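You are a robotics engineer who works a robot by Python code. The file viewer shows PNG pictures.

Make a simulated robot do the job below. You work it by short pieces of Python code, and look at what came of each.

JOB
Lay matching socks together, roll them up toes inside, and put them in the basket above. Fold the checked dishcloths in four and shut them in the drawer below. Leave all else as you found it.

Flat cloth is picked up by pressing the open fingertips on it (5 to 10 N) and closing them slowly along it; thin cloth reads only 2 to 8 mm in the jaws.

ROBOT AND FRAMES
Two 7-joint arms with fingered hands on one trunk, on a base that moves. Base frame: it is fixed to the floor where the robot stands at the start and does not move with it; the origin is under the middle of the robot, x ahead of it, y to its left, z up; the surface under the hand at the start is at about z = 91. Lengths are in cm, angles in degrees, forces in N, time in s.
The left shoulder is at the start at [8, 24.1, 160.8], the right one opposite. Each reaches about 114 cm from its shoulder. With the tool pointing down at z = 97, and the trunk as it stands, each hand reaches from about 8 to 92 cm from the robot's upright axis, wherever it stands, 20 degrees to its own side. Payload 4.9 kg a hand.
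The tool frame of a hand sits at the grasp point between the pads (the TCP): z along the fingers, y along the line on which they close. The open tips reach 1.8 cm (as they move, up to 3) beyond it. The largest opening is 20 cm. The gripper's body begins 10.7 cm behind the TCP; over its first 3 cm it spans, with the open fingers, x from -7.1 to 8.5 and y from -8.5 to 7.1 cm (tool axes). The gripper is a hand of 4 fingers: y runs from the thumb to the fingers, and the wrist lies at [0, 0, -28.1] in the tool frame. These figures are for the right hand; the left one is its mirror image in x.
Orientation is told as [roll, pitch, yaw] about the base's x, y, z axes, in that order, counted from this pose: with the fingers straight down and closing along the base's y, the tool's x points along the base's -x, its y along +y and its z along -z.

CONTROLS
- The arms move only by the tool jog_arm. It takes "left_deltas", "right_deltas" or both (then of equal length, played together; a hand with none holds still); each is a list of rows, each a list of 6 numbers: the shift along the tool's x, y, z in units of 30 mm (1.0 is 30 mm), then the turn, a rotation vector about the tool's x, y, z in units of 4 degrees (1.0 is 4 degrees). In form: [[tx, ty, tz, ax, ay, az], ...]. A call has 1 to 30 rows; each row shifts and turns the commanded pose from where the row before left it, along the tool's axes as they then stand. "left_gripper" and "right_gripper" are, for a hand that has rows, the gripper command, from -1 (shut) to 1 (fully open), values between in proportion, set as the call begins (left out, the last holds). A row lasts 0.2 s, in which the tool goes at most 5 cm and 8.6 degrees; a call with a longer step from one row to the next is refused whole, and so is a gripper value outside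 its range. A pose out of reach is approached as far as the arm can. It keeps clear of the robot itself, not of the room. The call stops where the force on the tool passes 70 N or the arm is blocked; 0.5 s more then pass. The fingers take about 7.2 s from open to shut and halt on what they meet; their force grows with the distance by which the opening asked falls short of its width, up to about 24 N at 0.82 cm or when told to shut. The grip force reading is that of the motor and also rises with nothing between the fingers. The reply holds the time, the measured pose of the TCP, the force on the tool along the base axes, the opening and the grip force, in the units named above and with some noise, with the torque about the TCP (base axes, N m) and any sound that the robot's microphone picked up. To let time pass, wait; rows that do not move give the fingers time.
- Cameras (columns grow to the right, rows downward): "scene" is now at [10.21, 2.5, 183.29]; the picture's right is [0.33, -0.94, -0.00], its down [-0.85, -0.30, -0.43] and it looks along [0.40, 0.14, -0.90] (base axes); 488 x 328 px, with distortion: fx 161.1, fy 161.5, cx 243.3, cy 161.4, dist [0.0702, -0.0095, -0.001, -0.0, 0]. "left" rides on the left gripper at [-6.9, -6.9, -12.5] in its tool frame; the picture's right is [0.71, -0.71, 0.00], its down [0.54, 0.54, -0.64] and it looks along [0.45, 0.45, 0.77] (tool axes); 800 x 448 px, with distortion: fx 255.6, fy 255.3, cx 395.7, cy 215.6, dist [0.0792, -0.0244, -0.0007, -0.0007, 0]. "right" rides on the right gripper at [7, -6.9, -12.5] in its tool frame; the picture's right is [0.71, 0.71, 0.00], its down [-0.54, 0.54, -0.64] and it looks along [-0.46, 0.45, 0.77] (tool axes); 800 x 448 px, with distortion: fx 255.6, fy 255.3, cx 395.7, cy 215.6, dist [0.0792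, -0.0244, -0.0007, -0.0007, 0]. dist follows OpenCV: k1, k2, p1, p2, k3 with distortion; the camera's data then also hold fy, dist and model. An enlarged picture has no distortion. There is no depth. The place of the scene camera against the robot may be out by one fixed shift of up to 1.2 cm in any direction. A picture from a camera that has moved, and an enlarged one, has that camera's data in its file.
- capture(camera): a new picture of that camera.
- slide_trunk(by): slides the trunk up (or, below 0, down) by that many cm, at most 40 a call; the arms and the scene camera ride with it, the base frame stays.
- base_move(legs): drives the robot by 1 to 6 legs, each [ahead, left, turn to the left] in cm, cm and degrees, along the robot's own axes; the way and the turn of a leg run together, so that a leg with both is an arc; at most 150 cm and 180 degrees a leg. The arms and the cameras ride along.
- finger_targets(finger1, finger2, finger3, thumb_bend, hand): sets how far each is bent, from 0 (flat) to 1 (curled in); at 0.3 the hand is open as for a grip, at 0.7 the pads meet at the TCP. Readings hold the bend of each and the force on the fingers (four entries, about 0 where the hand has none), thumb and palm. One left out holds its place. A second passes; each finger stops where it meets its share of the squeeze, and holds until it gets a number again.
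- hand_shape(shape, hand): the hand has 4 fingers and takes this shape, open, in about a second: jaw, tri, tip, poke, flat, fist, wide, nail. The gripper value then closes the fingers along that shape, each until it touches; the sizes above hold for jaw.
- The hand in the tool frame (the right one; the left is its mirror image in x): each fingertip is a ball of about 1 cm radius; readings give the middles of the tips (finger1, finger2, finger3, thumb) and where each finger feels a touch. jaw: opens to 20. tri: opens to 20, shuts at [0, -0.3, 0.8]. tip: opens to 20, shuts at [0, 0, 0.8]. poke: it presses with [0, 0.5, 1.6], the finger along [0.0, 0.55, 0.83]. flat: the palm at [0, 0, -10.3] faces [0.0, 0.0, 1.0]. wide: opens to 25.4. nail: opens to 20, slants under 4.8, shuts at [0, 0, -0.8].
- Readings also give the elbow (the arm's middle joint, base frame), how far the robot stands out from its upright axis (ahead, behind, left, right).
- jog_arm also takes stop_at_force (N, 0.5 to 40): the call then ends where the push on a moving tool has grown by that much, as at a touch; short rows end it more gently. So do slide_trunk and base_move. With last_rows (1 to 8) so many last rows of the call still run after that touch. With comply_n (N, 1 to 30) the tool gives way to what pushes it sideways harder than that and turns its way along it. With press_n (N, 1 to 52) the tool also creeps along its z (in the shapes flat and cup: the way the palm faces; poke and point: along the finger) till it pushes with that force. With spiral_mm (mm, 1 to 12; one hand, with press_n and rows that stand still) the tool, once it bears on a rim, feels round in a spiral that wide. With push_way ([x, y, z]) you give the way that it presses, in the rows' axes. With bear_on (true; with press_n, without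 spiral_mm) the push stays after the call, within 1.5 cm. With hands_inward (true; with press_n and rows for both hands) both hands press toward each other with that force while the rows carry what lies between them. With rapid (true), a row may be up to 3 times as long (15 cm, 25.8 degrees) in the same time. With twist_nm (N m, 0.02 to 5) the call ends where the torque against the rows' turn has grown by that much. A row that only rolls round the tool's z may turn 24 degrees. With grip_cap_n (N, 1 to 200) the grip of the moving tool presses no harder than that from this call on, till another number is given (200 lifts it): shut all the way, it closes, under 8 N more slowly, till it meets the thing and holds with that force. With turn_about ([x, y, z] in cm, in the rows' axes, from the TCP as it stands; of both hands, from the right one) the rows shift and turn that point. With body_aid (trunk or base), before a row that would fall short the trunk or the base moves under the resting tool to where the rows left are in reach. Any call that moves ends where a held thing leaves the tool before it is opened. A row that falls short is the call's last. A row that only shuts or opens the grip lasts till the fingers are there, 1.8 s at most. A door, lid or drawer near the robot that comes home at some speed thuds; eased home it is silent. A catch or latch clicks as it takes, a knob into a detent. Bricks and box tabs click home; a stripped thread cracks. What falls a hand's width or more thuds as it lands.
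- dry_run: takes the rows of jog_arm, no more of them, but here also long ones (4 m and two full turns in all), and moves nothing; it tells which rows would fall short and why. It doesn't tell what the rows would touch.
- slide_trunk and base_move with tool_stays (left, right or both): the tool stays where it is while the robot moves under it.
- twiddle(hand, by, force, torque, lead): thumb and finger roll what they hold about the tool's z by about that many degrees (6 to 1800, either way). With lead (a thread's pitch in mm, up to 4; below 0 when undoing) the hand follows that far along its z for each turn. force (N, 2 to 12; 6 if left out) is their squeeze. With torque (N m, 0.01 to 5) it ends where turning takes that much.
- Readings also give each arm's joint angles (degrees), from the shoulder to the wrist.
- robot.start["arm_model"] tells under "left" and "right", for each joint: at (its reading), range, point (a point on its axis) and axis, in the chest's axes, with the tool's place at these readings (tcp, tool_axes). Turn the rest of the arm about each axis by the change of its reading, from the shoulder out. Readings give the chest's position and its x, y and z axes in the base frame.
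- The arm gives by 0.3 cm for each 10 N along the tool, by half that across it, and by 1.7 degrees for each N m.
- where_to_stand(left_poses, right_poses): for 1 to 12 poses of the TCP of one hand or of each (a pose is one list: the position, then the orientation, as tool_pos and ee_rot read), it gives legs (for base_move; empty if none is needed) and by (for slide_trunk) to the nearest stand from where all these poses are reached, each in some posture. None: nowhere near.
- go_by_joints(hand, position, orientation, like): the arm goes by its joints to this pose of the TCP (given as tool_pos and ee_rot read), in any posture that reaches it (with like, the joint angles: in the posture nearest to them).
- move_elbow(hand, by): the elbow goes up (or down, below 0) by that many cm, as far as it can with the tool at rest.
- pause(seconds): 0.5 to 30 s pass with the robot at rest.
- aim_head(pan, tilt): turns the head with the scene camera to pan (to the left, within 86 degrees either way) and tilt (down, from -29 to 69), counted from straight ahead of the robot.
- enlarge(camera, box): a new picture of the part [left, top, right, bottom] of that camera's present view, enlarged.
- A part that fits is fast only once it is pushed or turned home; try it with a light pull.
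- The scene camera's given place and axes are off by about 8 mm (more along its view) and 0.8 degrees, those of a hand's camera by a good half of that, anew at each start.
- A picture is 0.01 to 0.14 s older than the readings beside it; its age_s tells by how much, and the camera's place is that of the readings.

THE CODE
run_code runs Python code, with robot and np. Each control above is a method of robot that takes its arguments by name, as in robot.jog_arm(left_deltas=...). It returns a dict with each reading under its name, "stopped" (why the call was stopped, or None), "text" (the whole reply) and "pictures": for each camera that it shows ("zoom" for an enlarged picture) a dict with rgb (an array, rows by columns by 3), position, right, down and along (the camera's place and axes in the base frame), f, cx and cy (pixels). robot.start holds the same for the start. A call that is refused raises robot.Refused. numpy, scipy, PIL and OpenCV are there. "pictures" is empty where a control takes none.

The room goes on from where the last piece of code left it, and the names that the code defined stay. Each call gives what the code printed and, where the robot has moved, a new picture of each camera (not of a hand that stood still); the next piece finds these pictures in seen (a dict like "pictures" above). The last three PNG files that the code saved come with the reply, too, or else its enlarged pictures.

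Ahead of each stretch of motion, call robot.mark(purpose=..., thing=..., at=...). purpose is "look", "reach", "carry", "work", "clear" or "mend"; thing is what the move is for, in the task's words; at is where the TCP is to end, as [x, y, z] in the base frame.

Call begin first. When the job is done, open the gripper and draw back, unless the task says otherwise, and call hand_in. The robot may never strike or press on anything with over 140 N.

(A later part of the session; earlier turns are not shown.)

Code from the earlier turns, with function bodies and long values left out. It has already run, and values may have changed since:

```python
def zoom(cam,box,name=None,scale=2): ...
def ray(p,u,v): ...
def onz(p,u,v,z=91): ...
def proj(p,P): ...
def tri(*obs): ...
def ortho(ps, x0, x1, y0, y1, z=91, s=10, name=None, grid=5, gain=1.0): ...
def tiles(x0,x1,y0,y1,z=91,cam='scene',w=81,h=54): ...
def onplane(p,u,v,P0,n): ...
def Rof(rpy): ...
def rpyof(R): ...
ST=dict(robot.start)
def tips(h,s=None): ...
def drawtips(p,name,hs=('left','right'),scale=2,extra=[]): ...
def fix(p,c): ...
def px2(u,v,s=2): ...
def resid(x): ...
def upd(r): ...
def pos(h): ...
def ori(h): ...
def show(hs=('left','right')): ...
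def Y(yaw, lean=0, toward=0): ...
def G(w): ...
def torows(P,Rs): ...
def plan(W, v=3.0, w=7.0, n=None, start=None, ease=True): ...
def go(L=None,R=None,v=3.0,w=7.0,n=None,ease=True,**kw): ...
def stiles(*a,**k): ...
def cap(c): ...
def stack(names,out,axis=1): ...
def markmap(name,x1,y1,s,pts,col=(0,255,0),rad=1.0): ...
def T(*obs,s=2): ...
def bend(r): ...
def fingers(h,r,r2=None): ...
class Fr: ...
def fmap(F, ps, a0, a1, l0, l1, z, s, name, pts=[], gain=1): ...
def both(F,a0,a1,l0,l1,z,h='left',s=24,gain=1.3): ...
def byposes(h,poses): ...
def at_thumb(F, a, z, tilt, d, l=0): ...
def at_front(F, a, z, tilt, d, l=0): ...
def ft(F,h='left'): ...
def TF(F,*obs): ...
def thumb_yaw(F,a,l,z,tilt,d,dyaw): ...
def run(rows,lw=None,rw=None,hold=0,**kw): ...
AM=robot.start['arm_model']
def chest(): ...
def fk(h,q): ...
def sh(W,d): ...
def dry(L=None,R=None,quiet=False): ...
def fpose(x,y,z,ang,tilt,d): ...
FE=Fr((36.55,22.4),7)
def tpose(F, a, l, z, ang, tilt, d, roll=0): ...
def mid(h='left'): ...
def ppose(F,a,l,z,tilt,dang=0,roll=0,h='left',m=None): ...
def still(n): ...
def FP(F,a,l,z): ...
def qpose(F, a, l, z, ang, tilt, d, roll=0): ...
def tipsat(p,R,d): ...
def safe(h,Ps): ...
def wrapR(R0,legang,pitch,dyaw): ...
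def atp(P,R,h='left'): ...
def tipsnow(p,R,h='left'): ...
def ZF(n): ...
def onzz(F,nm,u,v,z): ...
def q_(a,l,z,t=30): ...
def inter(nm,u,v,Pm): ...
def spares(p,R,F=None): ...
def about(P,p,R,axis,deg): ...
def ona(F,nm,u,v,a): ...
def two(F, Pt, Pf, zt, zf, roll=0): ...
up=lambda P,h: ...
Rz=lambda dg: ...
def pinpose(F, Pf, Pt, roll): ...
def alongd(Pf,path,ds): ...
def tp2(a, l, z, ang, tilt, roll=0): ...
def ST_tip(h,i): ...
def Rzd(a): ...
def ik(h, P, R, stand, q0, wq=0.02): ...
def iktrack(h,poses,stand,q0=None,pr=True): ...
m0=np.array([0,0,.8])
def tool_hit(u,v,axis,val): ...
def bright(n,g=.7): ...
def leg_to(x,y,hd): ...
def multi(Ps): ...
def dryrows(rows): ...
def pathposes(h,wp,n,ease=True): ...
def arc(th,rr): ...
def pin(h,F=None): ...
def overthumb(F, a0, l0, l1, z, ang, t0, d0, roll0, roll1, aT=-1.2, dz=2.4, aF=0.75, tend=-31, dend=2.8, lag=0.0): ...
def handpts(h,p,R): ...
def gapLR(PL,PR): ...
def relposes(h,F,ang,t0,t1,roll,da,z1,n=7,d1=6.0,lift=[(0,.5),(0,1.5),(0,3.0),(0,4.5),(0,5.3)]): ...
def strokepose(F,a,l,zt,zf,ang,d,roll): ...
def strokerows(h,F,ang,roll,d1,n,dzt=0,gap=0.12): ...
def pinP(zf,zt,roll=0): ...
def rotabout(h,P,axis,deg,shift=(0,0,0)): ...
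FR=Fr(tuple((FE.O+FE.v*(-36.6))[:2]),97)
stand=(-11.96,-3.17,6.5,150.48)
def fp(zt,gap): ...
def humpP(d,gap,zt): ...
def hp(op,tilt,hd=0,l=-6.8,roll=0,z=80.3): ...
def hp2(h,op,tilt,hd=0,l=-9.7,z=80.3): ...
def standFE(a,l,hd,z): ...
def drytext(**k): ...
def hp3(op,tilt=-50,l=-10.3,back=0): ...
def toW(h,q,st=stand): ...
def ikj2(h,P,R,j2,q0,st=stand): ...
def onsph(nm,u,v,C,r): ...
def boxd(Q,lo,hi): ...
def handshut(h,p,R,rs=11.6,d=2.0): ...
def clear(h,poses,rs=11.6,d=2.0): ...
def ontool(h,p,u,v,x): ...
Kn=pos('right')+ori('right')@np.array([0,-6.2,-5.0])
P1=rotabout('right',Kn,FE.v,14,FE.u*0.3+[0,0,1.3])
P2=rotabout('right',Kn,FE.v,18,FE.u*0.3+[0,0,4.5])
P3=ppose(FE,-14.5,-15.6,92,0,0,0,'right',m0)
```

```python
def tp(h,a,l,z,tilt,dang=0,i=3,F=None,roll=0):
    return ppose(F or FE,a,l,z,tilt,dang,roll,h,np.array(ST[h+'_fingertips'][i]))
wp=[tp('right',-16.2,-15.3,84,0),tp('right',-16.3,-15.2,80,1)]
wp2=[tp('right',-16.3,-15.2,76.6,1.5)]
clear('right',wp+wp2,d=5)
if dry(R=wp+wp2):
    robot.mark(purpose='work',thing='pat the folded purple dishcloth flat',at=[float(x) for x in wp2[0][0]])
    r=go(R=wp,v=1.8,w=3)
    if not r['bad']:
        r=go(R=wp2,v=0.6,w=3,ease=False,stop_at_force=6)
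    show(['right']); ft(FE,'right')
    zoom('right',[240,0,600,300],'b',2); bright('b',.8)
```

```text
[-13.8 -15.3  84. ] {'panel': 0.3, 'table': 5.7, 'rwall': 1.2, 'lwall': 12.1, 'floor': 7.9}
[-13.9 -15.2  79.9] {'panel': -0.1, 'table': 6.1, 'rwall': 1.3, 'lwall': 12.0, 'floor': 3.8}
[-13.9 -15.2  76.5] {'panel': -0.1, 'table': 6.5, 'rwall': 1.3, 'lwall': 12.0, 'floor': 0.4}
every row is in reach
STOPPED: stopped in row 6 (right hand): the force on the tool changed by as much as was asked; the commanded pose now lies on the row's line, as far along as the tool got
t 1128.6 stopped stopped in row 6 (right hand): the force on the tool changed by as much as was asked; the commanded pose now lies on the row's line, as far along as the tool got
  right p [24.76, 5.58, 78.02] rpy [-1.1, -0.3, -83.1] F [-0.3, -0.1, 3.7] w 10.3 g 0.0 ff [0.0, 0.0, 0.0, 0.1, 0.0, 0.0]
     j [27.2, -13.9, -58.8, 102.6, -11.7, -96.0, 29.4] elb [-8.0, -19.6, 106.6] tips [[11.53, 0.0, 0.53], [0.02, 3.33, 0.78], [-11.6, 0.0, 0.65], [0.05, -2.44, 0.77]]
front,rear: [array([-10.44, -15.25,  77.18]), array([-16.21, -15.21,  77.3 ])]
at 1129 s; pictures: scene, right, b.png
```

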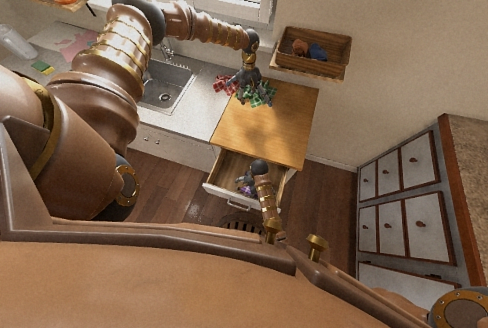

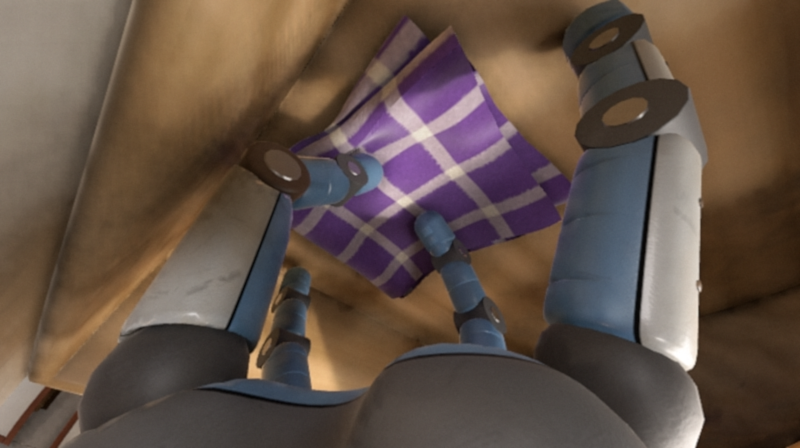

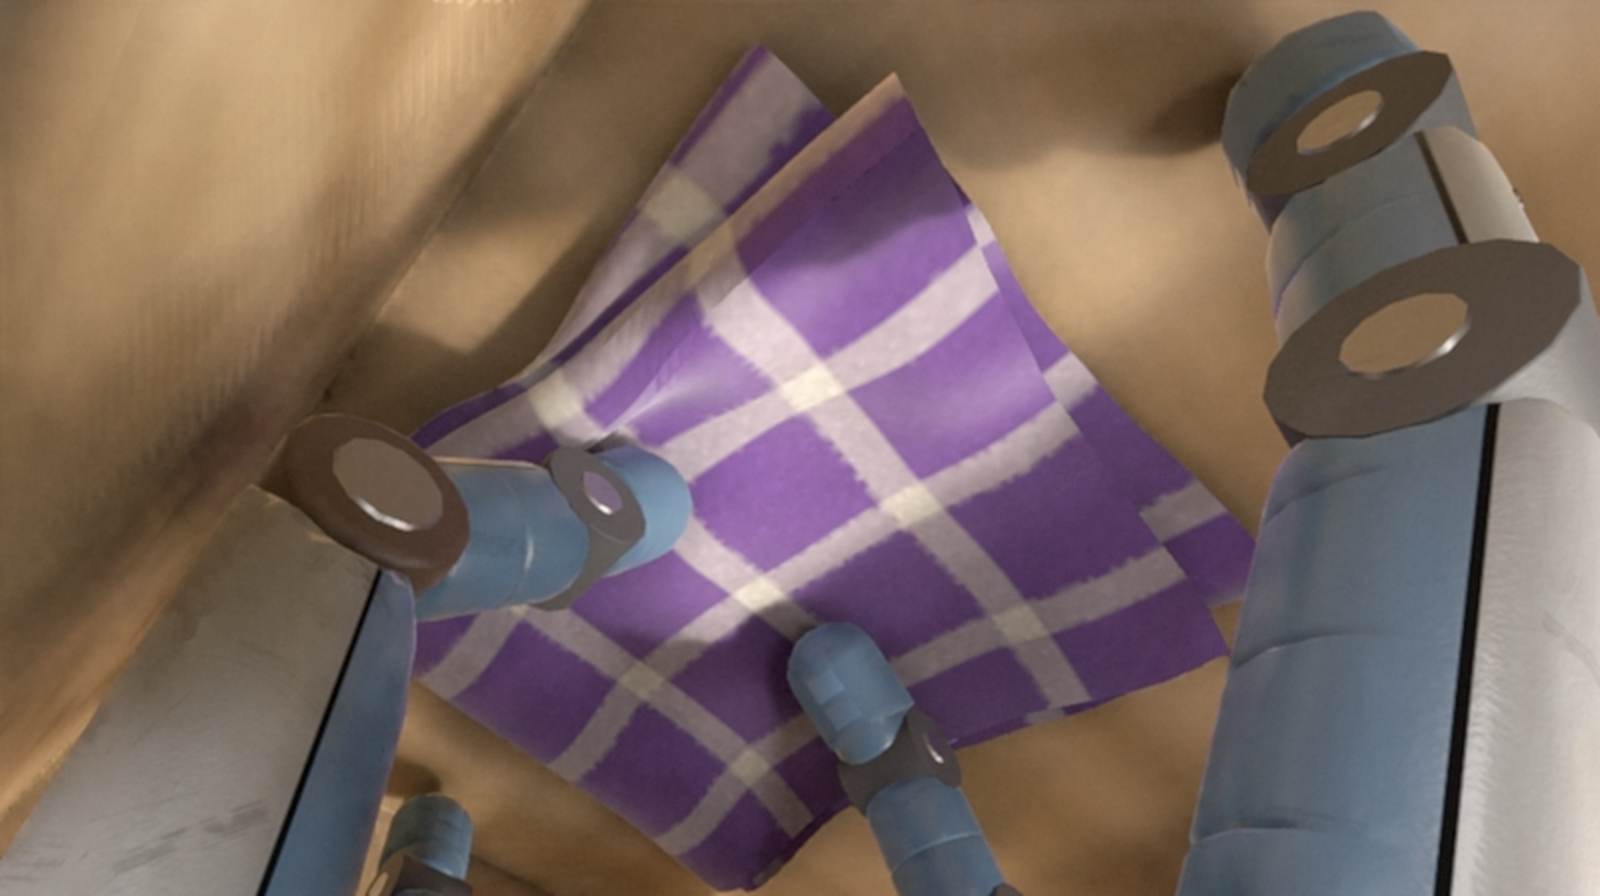

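```python
both(FE,24,62,-16,36,91.4,'left',16,1.3)
ft(FE,'left')
```

```text
front,rear: [array([ 35.35,   2.73, 100.05]), array([25.63,  5.26, 99.99])]
at 1129 s; pictures: o.png
```

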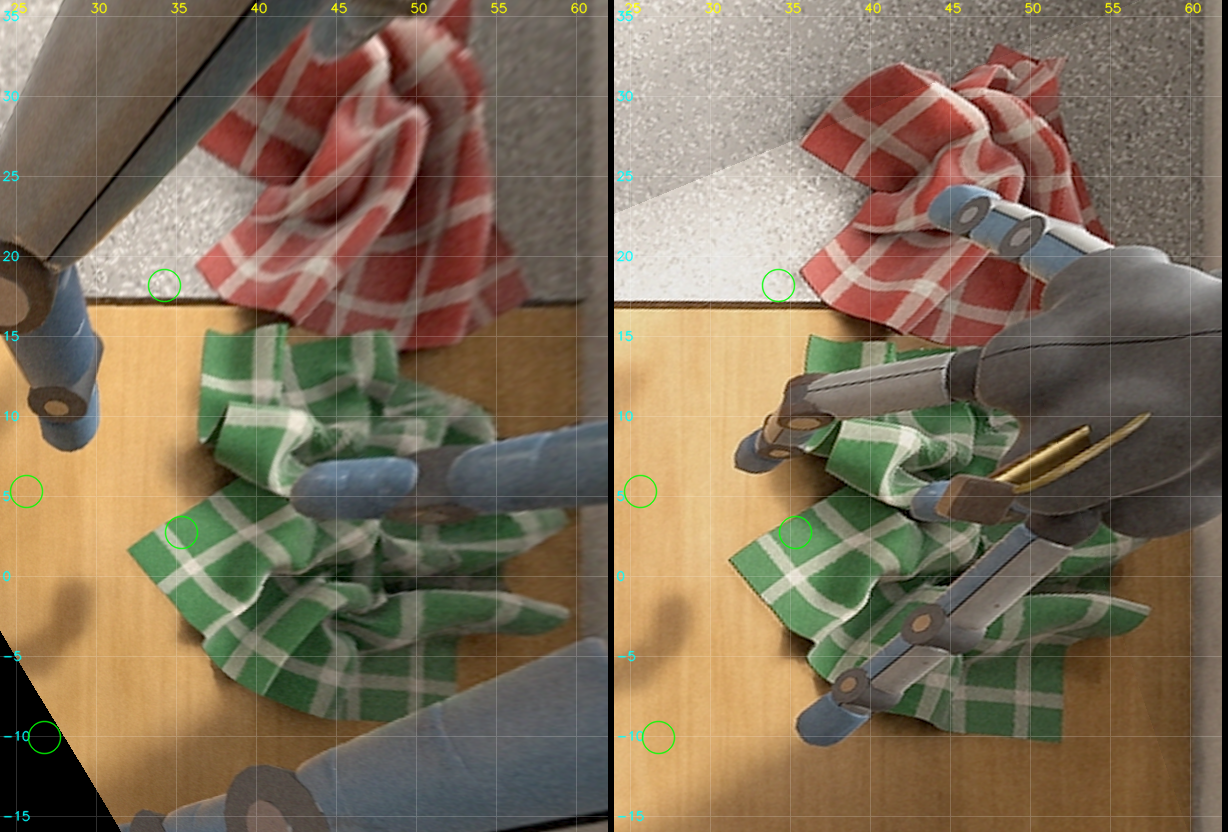

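```python
q=lambda a,l,z,hd,t,d,roll=0: qpose(FE,a,l,z,hd+7,t,d,roll)
PR=pathposes('right',[tp('right',-16.25,-15.2,76.7,1.3)],2)
plan({'right':[tp('right',-15.9,-15.3,82,0),tp('right',-15.0,-15.8,91,-6),ppose(FE,-12,-26,98,-12,6,0,'right',m0),ppose(FE,-10,-44,102,-12,15,0,'right',m0)]},n=20,start={'right':PR[-1]})
PR+=list(zip(*[x[1:] for x in plan.poses['right']]))
PL=[(pos('left'),ori('left'))]*8+pathposes('left',[q(35.6,1.8,96,-10,1.5,10),q(35.8,1.3,92.6,-5,2.5,10)],12)
PL+=[q(35.8,1.3,92.3,-5,2.5,10),q(35.8,1.3,92.12,-5,2.5,10)]
print(len(PL),len(PR))
rows=multi({'left':PL,'right':PR}); clear('right',PR[2:14:2],d=5)
dryrows(rows)
```

```text
22 22
left rows 22 max step 0.8 cm 1.2 deg
right rows 22 max step 3.3 cm 2.0 deg
[-13.8 -15.3  77. ] {'panel': -0.0, 'table': 6.5, 'rwall': 1.2, 'lwall': 12.1, 'floor': 0.9}
[-13.6 -15.3  79.8] {'panel': 0.1, 'table': 5.9, 'rwall': 1.2, 'lwall': 12.1, 'floor': 3.7}
[-13.2 -15.5  85.3] {'panel': 1.3, 'table': 5.3, 'rwall': 1.0, 'lwall': 12.3, 'floor': 9.2}
[-12.6 -15.8  90.9] {'panel': 5.1, 'table': 7.2, 'rwall': 4.2, 'lwall': 13.5, 'floor': 14.6}
[-12.3 -18.8  94.7] {'panel': 8.1, 'table': 9.2, 'rwall': 7.7, 'lwall': 17.9, 'floor': 18.3}
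[-12.1 -24.8  97.5] {'panel': 10.3, 'table': 10.8, 'rwall': 10.8, 'lwall': 24.5, 'floor': 21.0}
every row is in reach
at 1129 s; pictures: scene
```

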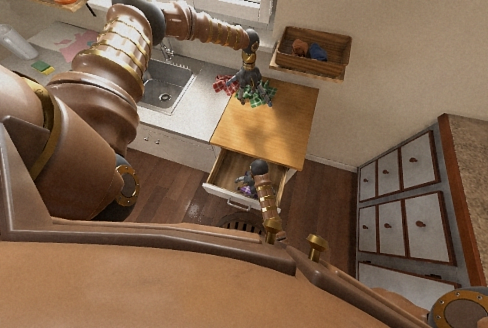

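```python
robot.mark(purpose='reach',thing='green checked dishcloth, near corner',at=[float(x) for x in PL[-1][0]])
r=run(rows)
show(); ft(FE,'left')
zoom('scene',[215,150,295,215],'a',2); bright('a',.8)
zoom('left',[290,80,560,290],'b',1)
```

```text
STOPPED: stopped in row 6 (right hand): the held thing left the tool; the commanded pose is now the measured one
t 1135.6 stopped stopped in row 6 (right hand): the held thing left the tool; the commanded pose is now the measured one
  left p [66.33, 30.11, 100.91] rpy [0.1, -0.4, -97.9] F [-1.0, -0.3, 1.4] w 8.04 g 0.0 ff [0.0, 0.1, 0.0, 0.1, 0.0, 0.0]
     j [29.4, 88.9, -119.3, 68.1, 100.8, -62.1, 22.0] elb [31.7, 45.1, 147.7] tips [[-14.6, 0.01, -1.29], [0.0, 5.0, 0.83], [14.59, -0.01, -1.29], [-0.05, -5.04, 0.87]]
  right p [25.04, 5.5, 82.54] rpy [-0.2, 0.4, -82.8] F [1.1, -0.9, -1.1] w 10.3 g 0.0 ff [0.0, 0.0, 0.0, 0.0, 0.0, 0.1]
     j [-93.3, -8.8, 43.9, 108.9, 6.6, -102.1, 50.5] elb [2.3, -29.41, 105.9] tips [[11.53, 0.0, 0.53], [0.0, 3.42, 0.79], [-11.6, 0.0, 0.65], [0.05, -2.44, 0.77]]
front,rear: [array([ 35.33,   2.73, 100.09]), array([ 25.61,   5.26, 100.03])]
at 1136 s; pictures: scene, right, a.png, b.png
```

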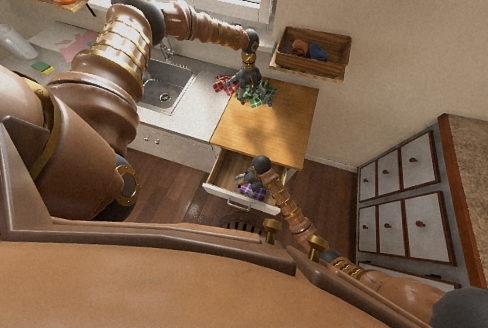

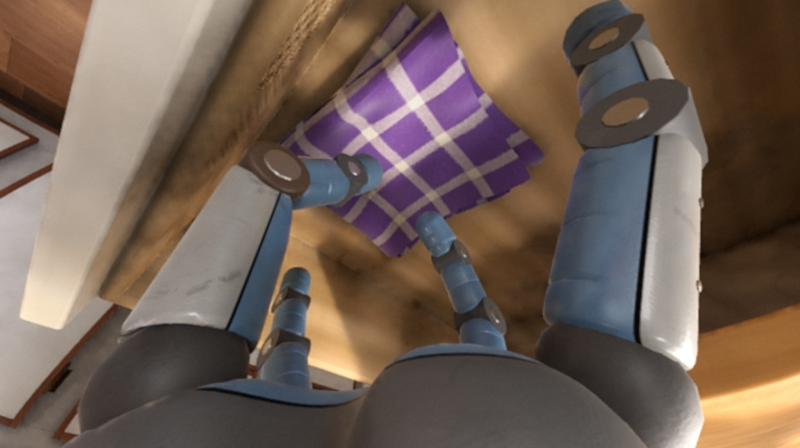

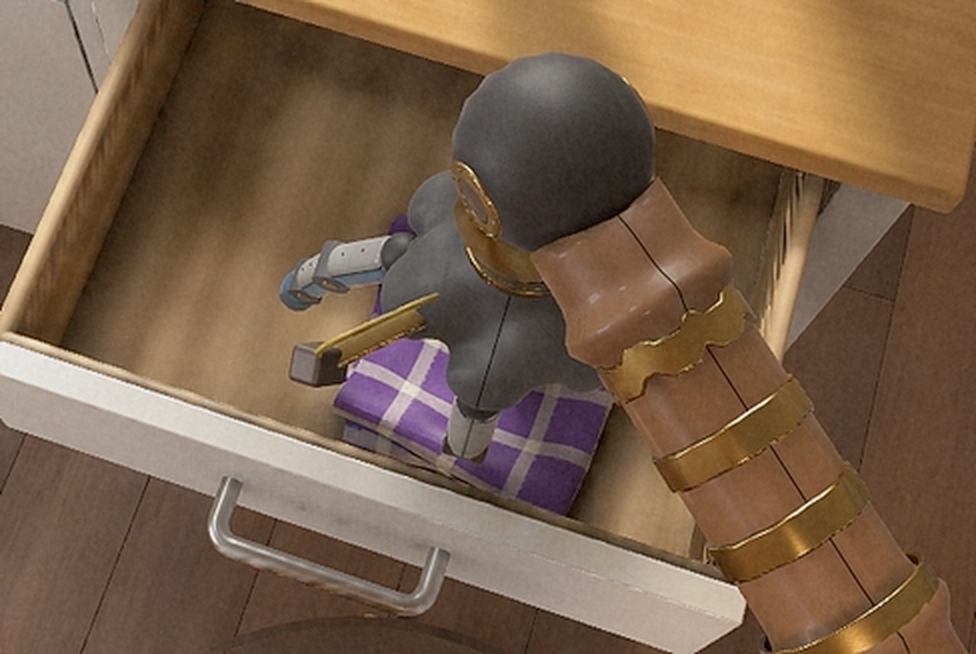

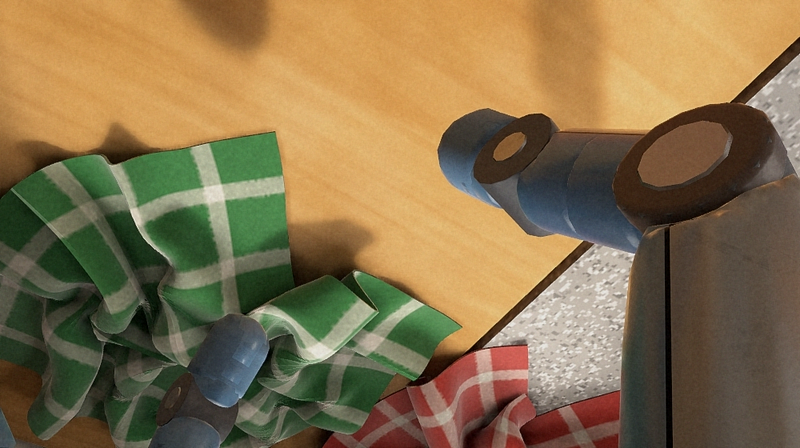

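```python
PR=pathposes('right',[tp('right',-15.0,-15.8,91,-6),ppose(FE,-12,-26,98,-12,6,0,'right',m0),ppose(FE,-10,-44,102,-12,15,0,'right',m0)],17)
PL=[(pos('left'),ori('left'))]*3+pathposes('left',[q(35.6,1.8,96,-10,1.5,10),q(35.8,1.3,92.6,-5,2.5,10)],12)
PL+=[q(35.8,1.3,92.3,-5,2.5,10),q(35.8,1.3,92.12,-5,2.5,10)]
rows=multi({'left':PL,'right':PR})
if dryrows(rows):
    r=run(rows)
    show(); ft(FE,'left')
    zoom('scene',[215,150,295,215],'a',2); bright('a',.8)
    zoom('left',[290,80,560,290],'b',1)
```

```text
left rows 17 max step 0.8 cm 1.2 deg
right rows 17 max step 3.5 cm 2.1 deg
every row is in reach
t 1140.2 stopped None
  left p [67.05, 27.74, 93.3] rpy [-2.1, 0.0, -87.9] F [-1.7, -1.5, 4.8] w 8.0 g 0.1 ff [0.0, 0.1, 0.1, 0.0, 0.0, 0.0]
     j [22.8, 81.2, -120.3, 55.8, 101.2, -61.8, 27.9] elb [33.4, 40.1, 141.6] tips [[-14.6, 0.01, -1.29], [-0.14, 5.07, 0.74], [14.59, -0.01, -1.29], [-0.05, -5.04, 0.87]]
  right p [31.87, -22.62, 102.71] rpy [11.9, 0.2, -68.1] F [0.3, -0.4, 2.0] w 10.3 g 0.0 ff [0.1, 0.0, 0.0, 0.0, 0.1, 0.0]
     j [-79.9, -41.3, 60.2, 145.0, 33.0, -104.7, 28.8] elb [0.6, -54.1, 115.6] tips [[11.53, 0.0, 0.53], [0.0, 3.42, 0.79], [-11.6, 0.0, 0.65], [0.05, -2.44, 0.77]]
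front,rear: [array([35.93,  1.01, 92.37]), array([25.87,  1.97, 92.62])]
at 1140 s; pictures: scene, right, left, a.png, b.png
```

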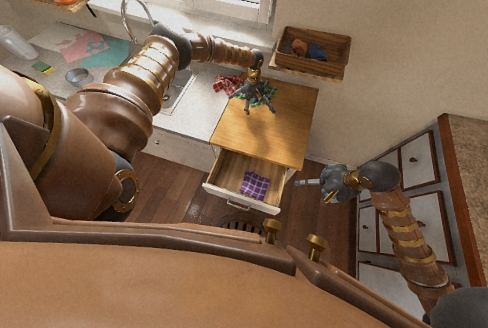

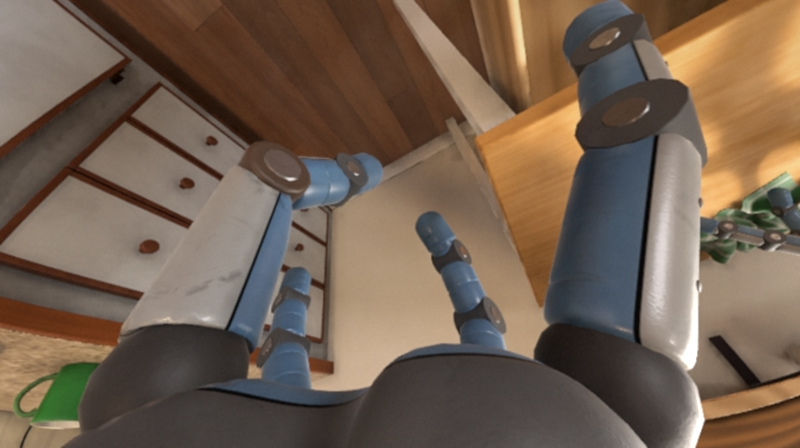

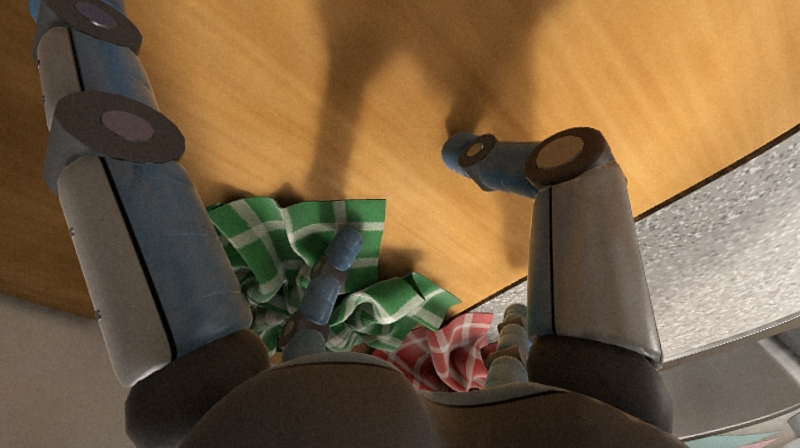

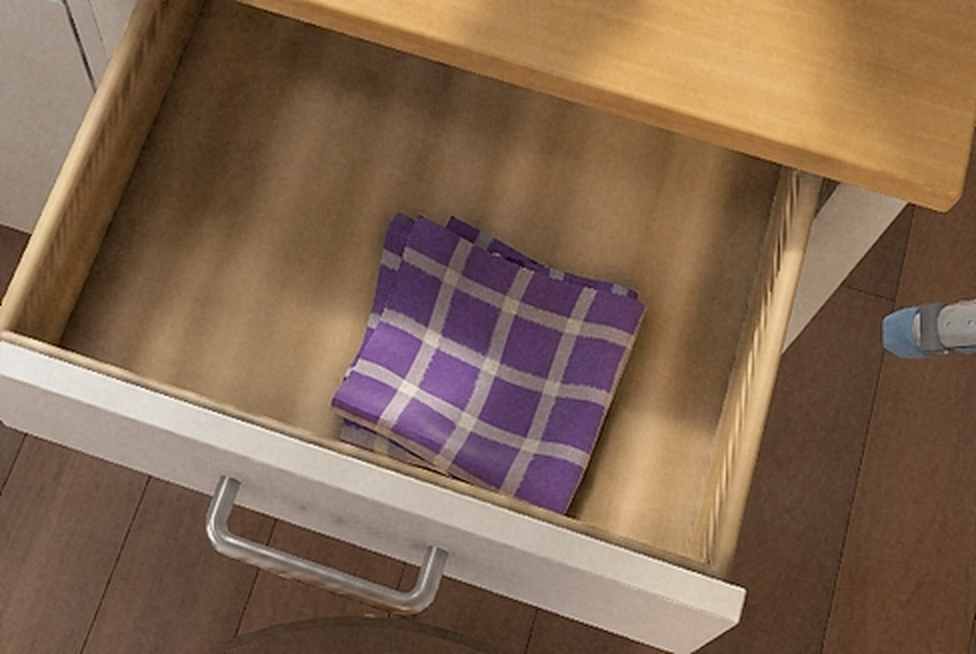

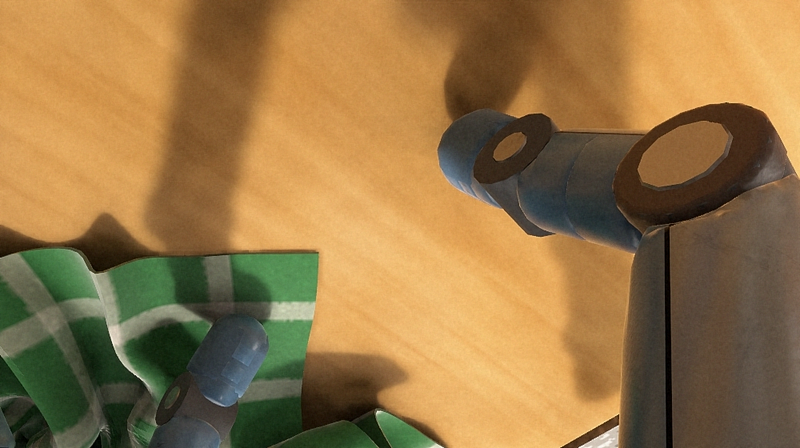

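```python
cmdL=PL[-1]; cmdR=PR[-1]
wp=[q(29,-7,92.1,5,2.8,10),q(20,-16,92.1,15,2.8,10),q(12,-23.5,92.1,15,2.8,10)]
rows=plan({'left':wp},v=1.7,w=4,start={'left':cmdL}); n=len(rows['left']); print(n)
PLs=list(zip(*[x[1:] for x in plan.poses['left']]))
print(gapLR(PLs[-6:],[cmdR]*6))
rows['right']=[[0.]*6]*n
if dryrows(rows):
    robot.mark(purpose='work',thing='drag the green checked dishcloth open',at=[float(x) for x in wp[-1][0]])
    r=run(rows,rw=8); cmdL=wp[-1]
    show(); ft(FE,'left')
    both(FE,-2,60,-40,24,91.4,'left',12,1.3)
```

```text
27
[15.5, 14.2, 13.3, 12.6, 12.2, 12.0]
every row is in reach
t 1145.9 stopped None
  left p [46.78, -1.5, 93.29] rpy [-2.1, 0.3, -68.1] F [-0.5, -0.3, 5.1] w 8.06 g 0.1 ff [0.0, 0.1, 0.0, 0.0, 0.0, 0.0]
     j [9.3, 87.4, -126.2, 92.6, 87.3, -53.9, 99.8] elb [37.2, 30.7, 146.1] tips [[-14.6, 0.01, -1.29], [0.02, 4.97, 0.74], [14.59, -0.01, -1.29], [-0.05, -5.04, 0.87]]
  right p [31.86, -22.67, 102.72] rpy [11.9, 0.2, -68.1] F [0.1, -0.9, -0.3] w 7.81 g 0.1 ff [0.1, 0.0, 0.0, 0.1, 0.0, 0.1]
     j [-80.0, -41.2, 60.3, 145.0, 33.0, -104.8, 28.8] elb [0.7, -54.1, 115.6] tips [[14.55, 0.02, -1.3], [0.02, 4.99, 0.82], [-14.56, 0.05, -1.16], [0.0, -4.81, 0.83]]
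front,rear: [array([ 12.01, -23.67,  92.37]), array([  2.35, -26.32,  92.61])]
at 1146 s; pictures: scene, right, left, o.png
```

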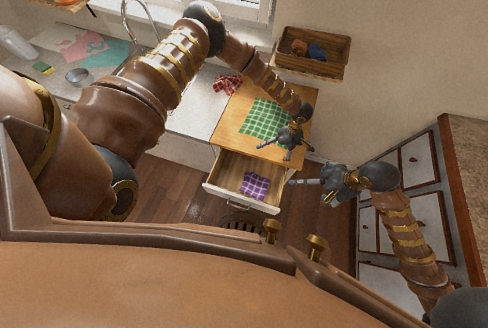

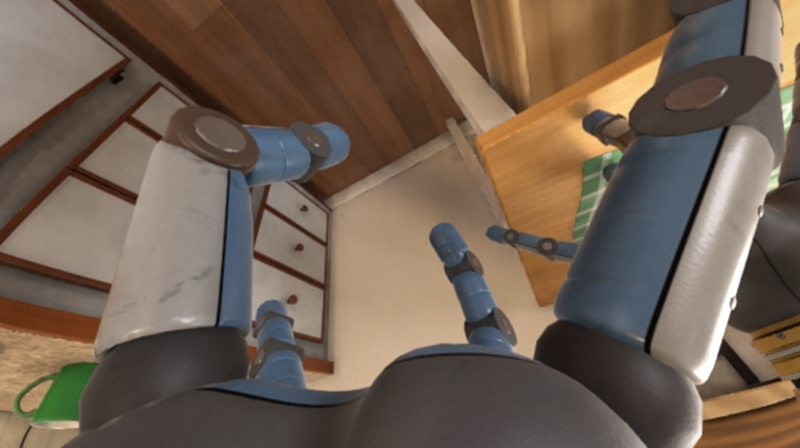

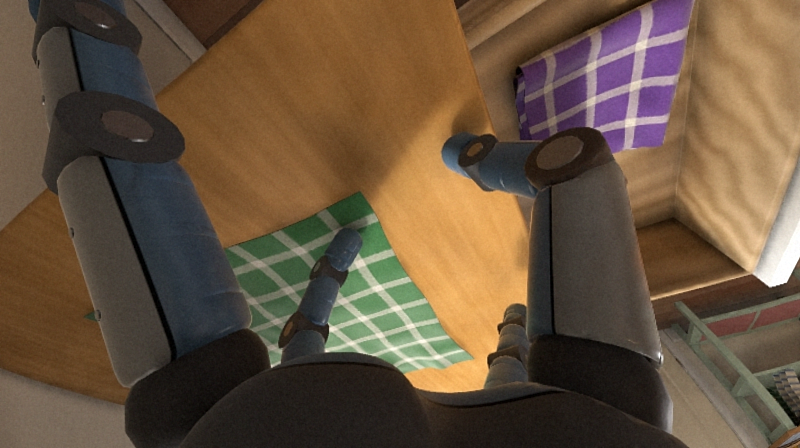

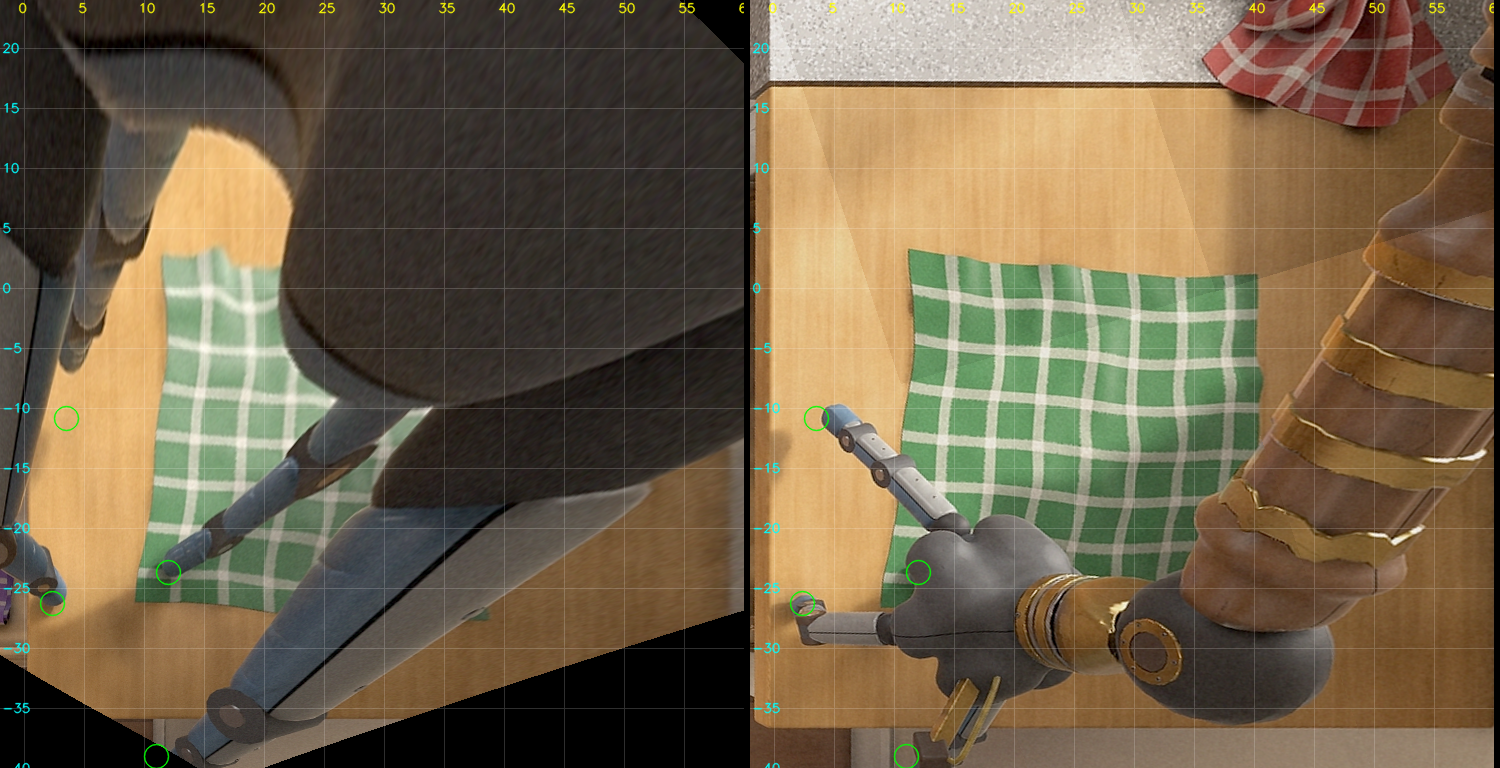

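```python
CMD={'left':cmdL,'right':cmdR}
def rowsfrom(Ps):
    out={}
    for h,p in Ps.items():
        P=[CMD[h][0]]+[x for x,_ in p]; Rs=[CMD[h][1]]+[r for _,r in p]
        out[h]=torows(np.array(P),Rs); a=np.array(out[h]); print(h,'rows',len(a),'max step %.1f cm %.1f deg'%(np.linalg.norm(a[:,:3],axis=1).max()*3,np.linalg.norm(a[:,3:],axis=1).max()*4))
    return out
def pp(h,wp,n,ease=True,start=None):
    plan({h:wp},n=n,ease=ease,start={h:start or CMD[h]}); P,Rs=plan.poses[h]; return list(zip(P[1:],Rs[1:]))
import re
def mv(Ps,lw=None,rw=None,check=True,resume=True,**kw):
    # runs poses from the commanded pose; goes on after a stop that only says that fingertips left the cloth (if resume)
    Ps={h:list(p) for h,p in Ps.items()}; n=max(len(p) for p in Ps.values())
    for h in Ps: Ps[h]+=[Ps[h][-1]]*(n-len(Ps[h]))
    rows=rowsfrom(Ps)
    if check and not dryrows(rows): return None
    first=True
    while len(next(iter(Ps.values()))):
        n=len(next(iter(Ps.values()))); k=n if n<=30 else int(np.ceil(n/np.ceil(n/30)))
        a={}
        for h,p in Ps.items():
            a[h+'_deltas']=torows(np.array([CMD[h][0]]+[x for x,_ in p[:k]]),[CMD[h][1]]+[r for _,r in p[:k]])
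        if first:
            if lw is not None: a['left_gripper']=G(lw)
            if rw is not None: a['right_gripper']=G(rw)
        first=False
        r=robot.jog_arm(**a,**kw); upd(r)
        odd=[(k_,r[k_]) for k_ in r if 'reach' in k_ or 'short' in k_ or 'sound' in k_]
        if odd: print('NOTE:',odd)
        if r['stopped']:
            print('STOPPED:',r['stopped'])
            for h in Ps: CMD[h]=(pos(h),ori(h))
            if resume and 'held thing left' in r['stopped']:
                j=int(re.search(r'row (\d+)',r['stopped']).group(1))
                Ps={h:p[min(j,n-1):] for h,p in Ps.items()}; continue
            r['bad']=True; return r
        for h,p in Ps.items(): CMD[h]=p[k-1]
        if any('reach' in o[0] for o in odd):
            for h in Ps: CMD[h]=(pos(h),ori(h))
            r['bad']=True; return r
        Ps={h:p[k:] for h,p in Ps.items()}
    r['bad']=False; return r
PL=pp('left',[q(12.1,-23.3,94.2,15,2.5,10),q(12.6,-20,96.2,15,2,10),q(15,-3,96.5,15,2,10),q(15.6,0.8,95,15,2.5,10)],16)
PR=[CMD['right']]*4+pp('right',[q(6,-34,100,15,-4,9.8),q(12.5,-25,96.5,15,2,9.8),q(13.5,-23.7,95,15,2.5,9.8)],16)
PL+=[PL[-1]]*4
print(gapLR(PL,PR))
robot.mark(purpose='reach',thing='green checked dishcloth, both near corners',at=[float(x) for x in PL[-1][0]])
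r=mv({'left':PL,'right':PR})
show(); ft(FE,'left'); ft(FE,'right')
fmap(FE,cap('left'),6,22,-8,8,91.3,36,'o1',tips('left'),1.3); fmap(FE,cap('right'),4,20,-32,-16,91.3,36,'o2',tips('right'),1.3); stack(['o1','o2'],'o')
```

```text
[11.9, 11.5, 11.4, 12.5, 13.6, 14.1, 13.6, 12.6, 11.8, 11.2, 10.9, 10.7, 10.4, 9.6, 8.5, 7.2, 6.1, 5.6, 5.6, 5.6]
left rows 20 max step 2.4 cm 0.3 deg
right rows 20 max step 2.3 cm 1.2 deg
right hand would fall short: row 11, 12, 13, 14, 15, 16, 17, 18, 20 (row 11: joint 1, 6 at its end (1 is at the shoulder); short by 1.2 cm and 1.0 degrees; the last pose is in reach with the trunk moved by -45.0 cm; with body_aid the robot looks for a place from which the rows are in reach)
t 1145.9 stopped None
  left p [46.78, -1.5, 93.29] rpy [-2.1, 0.3, -68.1] F [-0.5, -0.3, 5.1] w 8.06 g 0.1 ff [0.0, 0.1, 0.0, 0.0, 0.0, 0.0]
     j [9.3, 87.4, -126.2, 92.6, 87.3, -53.9, 99.8] elb [37.2, 30.7, 146.1] tips [[-14.6, 0.01, -1.29], [0.02, 4.97, 0.74], [14.59, -0.01, -1.29], [-0.05, -5.04, 0.87]]
  right p [31.86, -22.67, 102.72] rpy [11.9, 0.2, -68.1] F [0.1, -0.9, -0.3] w 7.81 g 0.1 ff [0.1, 0.0, 0.0, 0.1, 0.0, 0.1]
     j [-80.0, -41.2, 60.3, 145.0, 33.0, -104.8, 28.8] elb [0.7, -54.1, 115.6] tips [[14.55, 0.02, -1.3], [0.02, 4.99, 0.82], [-14.56, 0.05, -1.16], [0.0, -4.81, 0.83]]
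front,rear: [array([ 12.01, -23.67,  92.37]), array([  2.35, -26.32,  92.61])]
front,rear: [array([ -5.27, -42.84, 102.95]), array([-14.53, -45.32, 100.92])]
at 1146 s; pictures: scene, o.png
```

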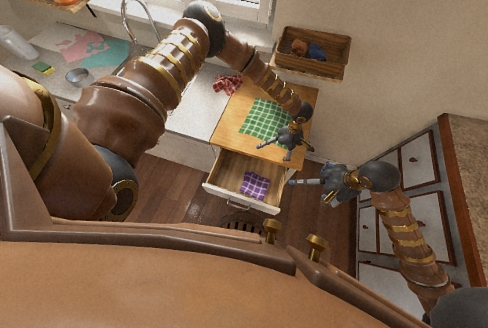

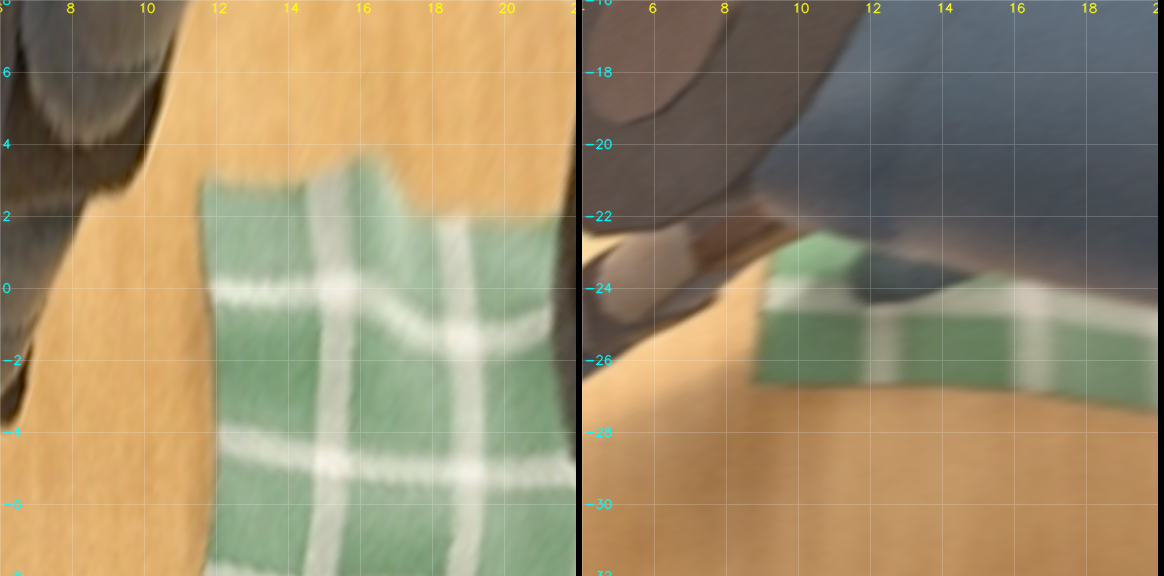

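```python
for h in ('left','right'): print(h,np.array(AM[h]['range']).tolist())
print(stand,[ (k,ST[k]) for k in ST if 'chest' in k or 'robot' in k])
keyR=[q(13.5,-23.7,95,15,2.5,9.8),q(8.3,-24,92.1,15,-8,9.8),q(0.6,-25,92.1,15,-42,3),ppose(FE,-6,-25,101,-25,15,0,'right',m0),ppose(FE,4,-25,107,10,15,0,'right',m0),ppose(FE,12,-25,101,25,15,0,'right',m0),ppose(FE,18,-25,93.5,25,15,0,'right',m0),
      qpose(FR,12,-12,92.1,97,2.5,10),qpose(FR,0.6,-12,92.1,97,-42,3),ppose(FR,14,-12,104,8,0,0,'right',m0),ppose(FR,26,-12,94,27,0,0,'right',m0),ppose(FE,-4,-15,88,-33,0,0,'right',m0),ppose(FE,-13.5,-15,79,-5,0,0,'right',m0)]
for q0 in ([5,-8,-47,122,-26,-90,33],[9,-87,126,92,-87,-54,-100],[-80,-41,60,145,33,-104,28],[-9,-87,126,92,-87,-54,-100],[30,-60,-20,100,0,-60,30]):
    print('seed',q0); iktrack('right',keyR,stand,np.array(q0,float))
```

```text
left [[-107.0, 107.0], [-66.0, 124.0], [-147.0, 147.0], [2.0, 147.0], [-164.0, 164.0], [-115.0, 115.0], [-172.0, 172.0]]
right [[-107.0, 107.0], [-66.0, 124.0], [-147.0, 147.0], [2.0, 147.0], [-164.0, 164.0], [-115.0, 115.0], [-172.0, 172.0]]
(-11.96, -3.17, 6.5, 150.48) [('robot x, y, heading', [-11.96, -3.17, 6.5]), ('chest position', [-11.32, -3.11, 150.54]), ('chest axes', [[0.9937, 0.1122, -0.0033], [-0.1122, 0.9937, 0.0013], [0.0035, -0.0009, 1.0]])]
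seed [5, -8, -47, 122, -26, -90, 33]
[  32.   39.  -77.   99.   41. -107.   39.] 0.02 [ 27. -35. 116.]
[  46.   44. -102.  111.   37.  -92.   51.] 0.01 [ 25. -43. 118.]
[  62.   49. -137.  126.   -9.  -73.   77.] 0.03 [ 20. -51. 119.]
[  50.   58. -121.  139.   22.  -93.   79.] 0.02 [ 28. -49. 125.]
[ 31.  76. -99. 107.  83. -91.  62.] 0.01 [ 40. -41. 139.]
[  17.   77. -104.   73.   98.  -92.   41.] 0.01 [ 43. -30. 140.]
[   7.   72. -105.   48.   98.  -90.   26.] 0.01 [ 41. -22. 136.]
[  31.   74. -113.   95.   70.  -72.  -20.] 0.01 [ 40. -41. 137.]
[  65.   51. -100.   87.   92.  -64.  -74.] 0.01 [ 21. -53. 122.]
[  22.   80. -103.   97.   76.  -86.  -13.] 0.01 [ 42. -34. 142.]
[ -10.   74. -110.   61.   78.  -92.  -14.] 0.01 [ 39. -10. 137.]
[  35.   39. -122.  115.   -0.  -93.   92.] 0.02 [ 24. -36. 115.]
[  37.   36. -119.  106.   26.  -87.   86.] 0.0 [ 22. -36. 113.]
seed [9, -87, 126, 92, -87, -54, -100]
[-73.  62. 100.  99. -63. -88. -45.] 0.01 [ 10.  12. 129.]
[-84.  63. 113. 111. -50. -76. -53.] 0.01 [  3.  13. 129.]
[-95.  69. 142. 125.   7. -58. -90.] 0.03 [ -6.  14. 132.]
[-90.  89. 133. 139. -27. -60. -86.] 0.02 [ -3.  18. 147.]
[-72.  86. 107. 107. -89. -81. -51.] 0.01 [ 12.  17. 147.]
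[ -54.   80.  109.   73. -101.  -90.  -35.] 0.01 [ 24.  10. 142.]
[-41.  73. 107.  48. -99. -89. -23.] 0.01 [ 31.   2. 136.]
[ -68.   61.  101.   95.  -62.  -82. -122.] 0.02 [ 14.  10. 128.]
[ -34.   66.  115.   87.  -48. -104. -156.] 0.02 [ 32.  -3. 131.]
[ -74.   71.   95.   97.  -78.  -84. -115.] 0.01 [ 10.  15. 136.]
[-73.  63.  90.  61. -93. -83. -77.] 0.01 [ 11.  12. 130.]
[-101.   79.  140.  115.  -16.  -30.  -60.] 0.04 [-11.  16. 139.]
[-94.  76. 141. 106. -50. -46. -36.] 0.01 [ -6.  16. 136.]
seed [-80, -41, 60, 145, 33, -104, 28]
[ -68.   31.   66.   99.  -32. -112.  -22.] 0.03 [  9.  -3. 113.]
[ -76.    6.   57.  111.   -6. -107.    1.] 0.02 [  4. -20. 106.]
[-67. -27.  24. 125. -12. -65.  35.] 0.01 [ -4. -43. 109.]
[ -62.  -15.   26.  139.   -3. -103.   22.] 0.03 [ -2. -34. 106.]
[ -75.   64.   89.  107.  -72. -106.  -47.] 0.02 [  9.  13. 131.]
[-55.  75. 101.  73. -93. -96. -35.] 0.01 [ 23.  10. 138.]
[-41.  72. 104.  48. -95. -91. -23.] 0.01 [ 30.   2. 136.]
[ -68.   59.   99.   95.  -61.  -83. -121.] 0.02 [ 13.   9. 127.]
[ -34.   66.  114.   87.  -47. -105. -155.] 0.02 [ 32.  -3. 131.]
[ -74.   71.   95.   97.  -78.  -85. -115.] 0.01 [ 10.  15. 135.]
[-73.  63.  90.  61. -93. -83. -77.] 0.01 [ 11.  12. 130.]
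[-101.   79.  140.  115.  -16.  -30.  -60.] 0.04 [-11.  16. 139.]
[-94.  76. 141. 106. -50. -46. -36.] 0.01 [ -6.  16. 136.]
seed [-9, -87, 126, 92, -87, -54, -100]
[-73.  62.  99.  99. -62. -88. -44.] 0.01 [ 10.  11. 129.]
[-84.  63. 113. 111. -50. -76. -52.] 0.01 [  3.  13. 129.]
[-95.  69. 142. 125.   7. -58. -90.] 0.03 [ -6.  14. 132.]
[-90.  89. 133. 139. -27. -60. -86.] 0.02 [ -3.  18. 147.]
[-72.  86. 107. 107. -89. -81. -51.] 0.01 [ 12.  17. 147.]
[ -54.   80.  109.   73. -101.  -90.  -35.] 0.01 [ 24.  10. 142.]
[-41.  73. 107.  48. -99. -89. -23.] 0.01 [ 31.   2. 136.]
[ -68.   61.  101.   95.  -62.  -82. -122.] 0.02 [ 14.  10. 128.]
[ -34.   66.  115.   87.  -48. -104. -156.] 0.02 [ 32.  -3. 131.]
[ -74.   71.   95.   97.  -78.  -84. -115.] 0.01 [ 10.  15. 136.]
[-73.  63.  90.  61. -93. -83. -77.] 0.01 [ 11.  12. 130.]
[-101.   79.  140.  115.  -16.  -30.  -60.] 0.04 [-11.  16. 139.]
[-94.  76. 141. 106. -50. -46. -36.] 0.01 [ -6.  16. 136.]
seed [30, -60, -20, 100, 0, -60, 30]
[105. -51. -90.  99. -53. -98. -38.] 0.05 [  9.   7. 122.]
[ 87. -42. -79. 111. -37. -92. -35.] 0.01 [ -1.   3. 117.]
[ 49. -43. -42. 125.  -2. -56. -39.] 0.01 [-20.  -5. 116.]
[ 54. -42. -60. 139. -25. -89. -30.] 0.02 [-17.  -3. 116.]
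[ 105.  -60.  -94.  108.  -70. -109.  -46.] 0.05 [  9.  12. 129.]
[ 107.  -62.  -90.   93.  -76. -100.  -38.] 8.36 [ 10.  12. 129.]
[107. -55. -90.  88. -67. -93. -33.] 12.76 [ 10.   9. 125.]
[ 107.  -46.  -90.   98.  -49.  -93. -113.] 1.56 [  9.   5. 120.]
[ 107.   -6.  -90.  104.   37. -102.  -95.] 7.92 [  4. -23. 106.]
[ 107.  -55. -101.   97.  -63. -101. -109.] 0.07 [ 10.   9. 125.]
[107. -59. -98.  62. -85. -87. -77.] 0.17 [ 10.  11. 128.]
[ 52. -50. -56. 115. -38. -50.  -4.] 0.02 [-22.  -0. 120.]
[ 54. -43. -59. 106. -36. -78.   1.] 0.0 [-17.  -3. 116.]
at 1146 s; pictures: none, as the robot has not moved
```

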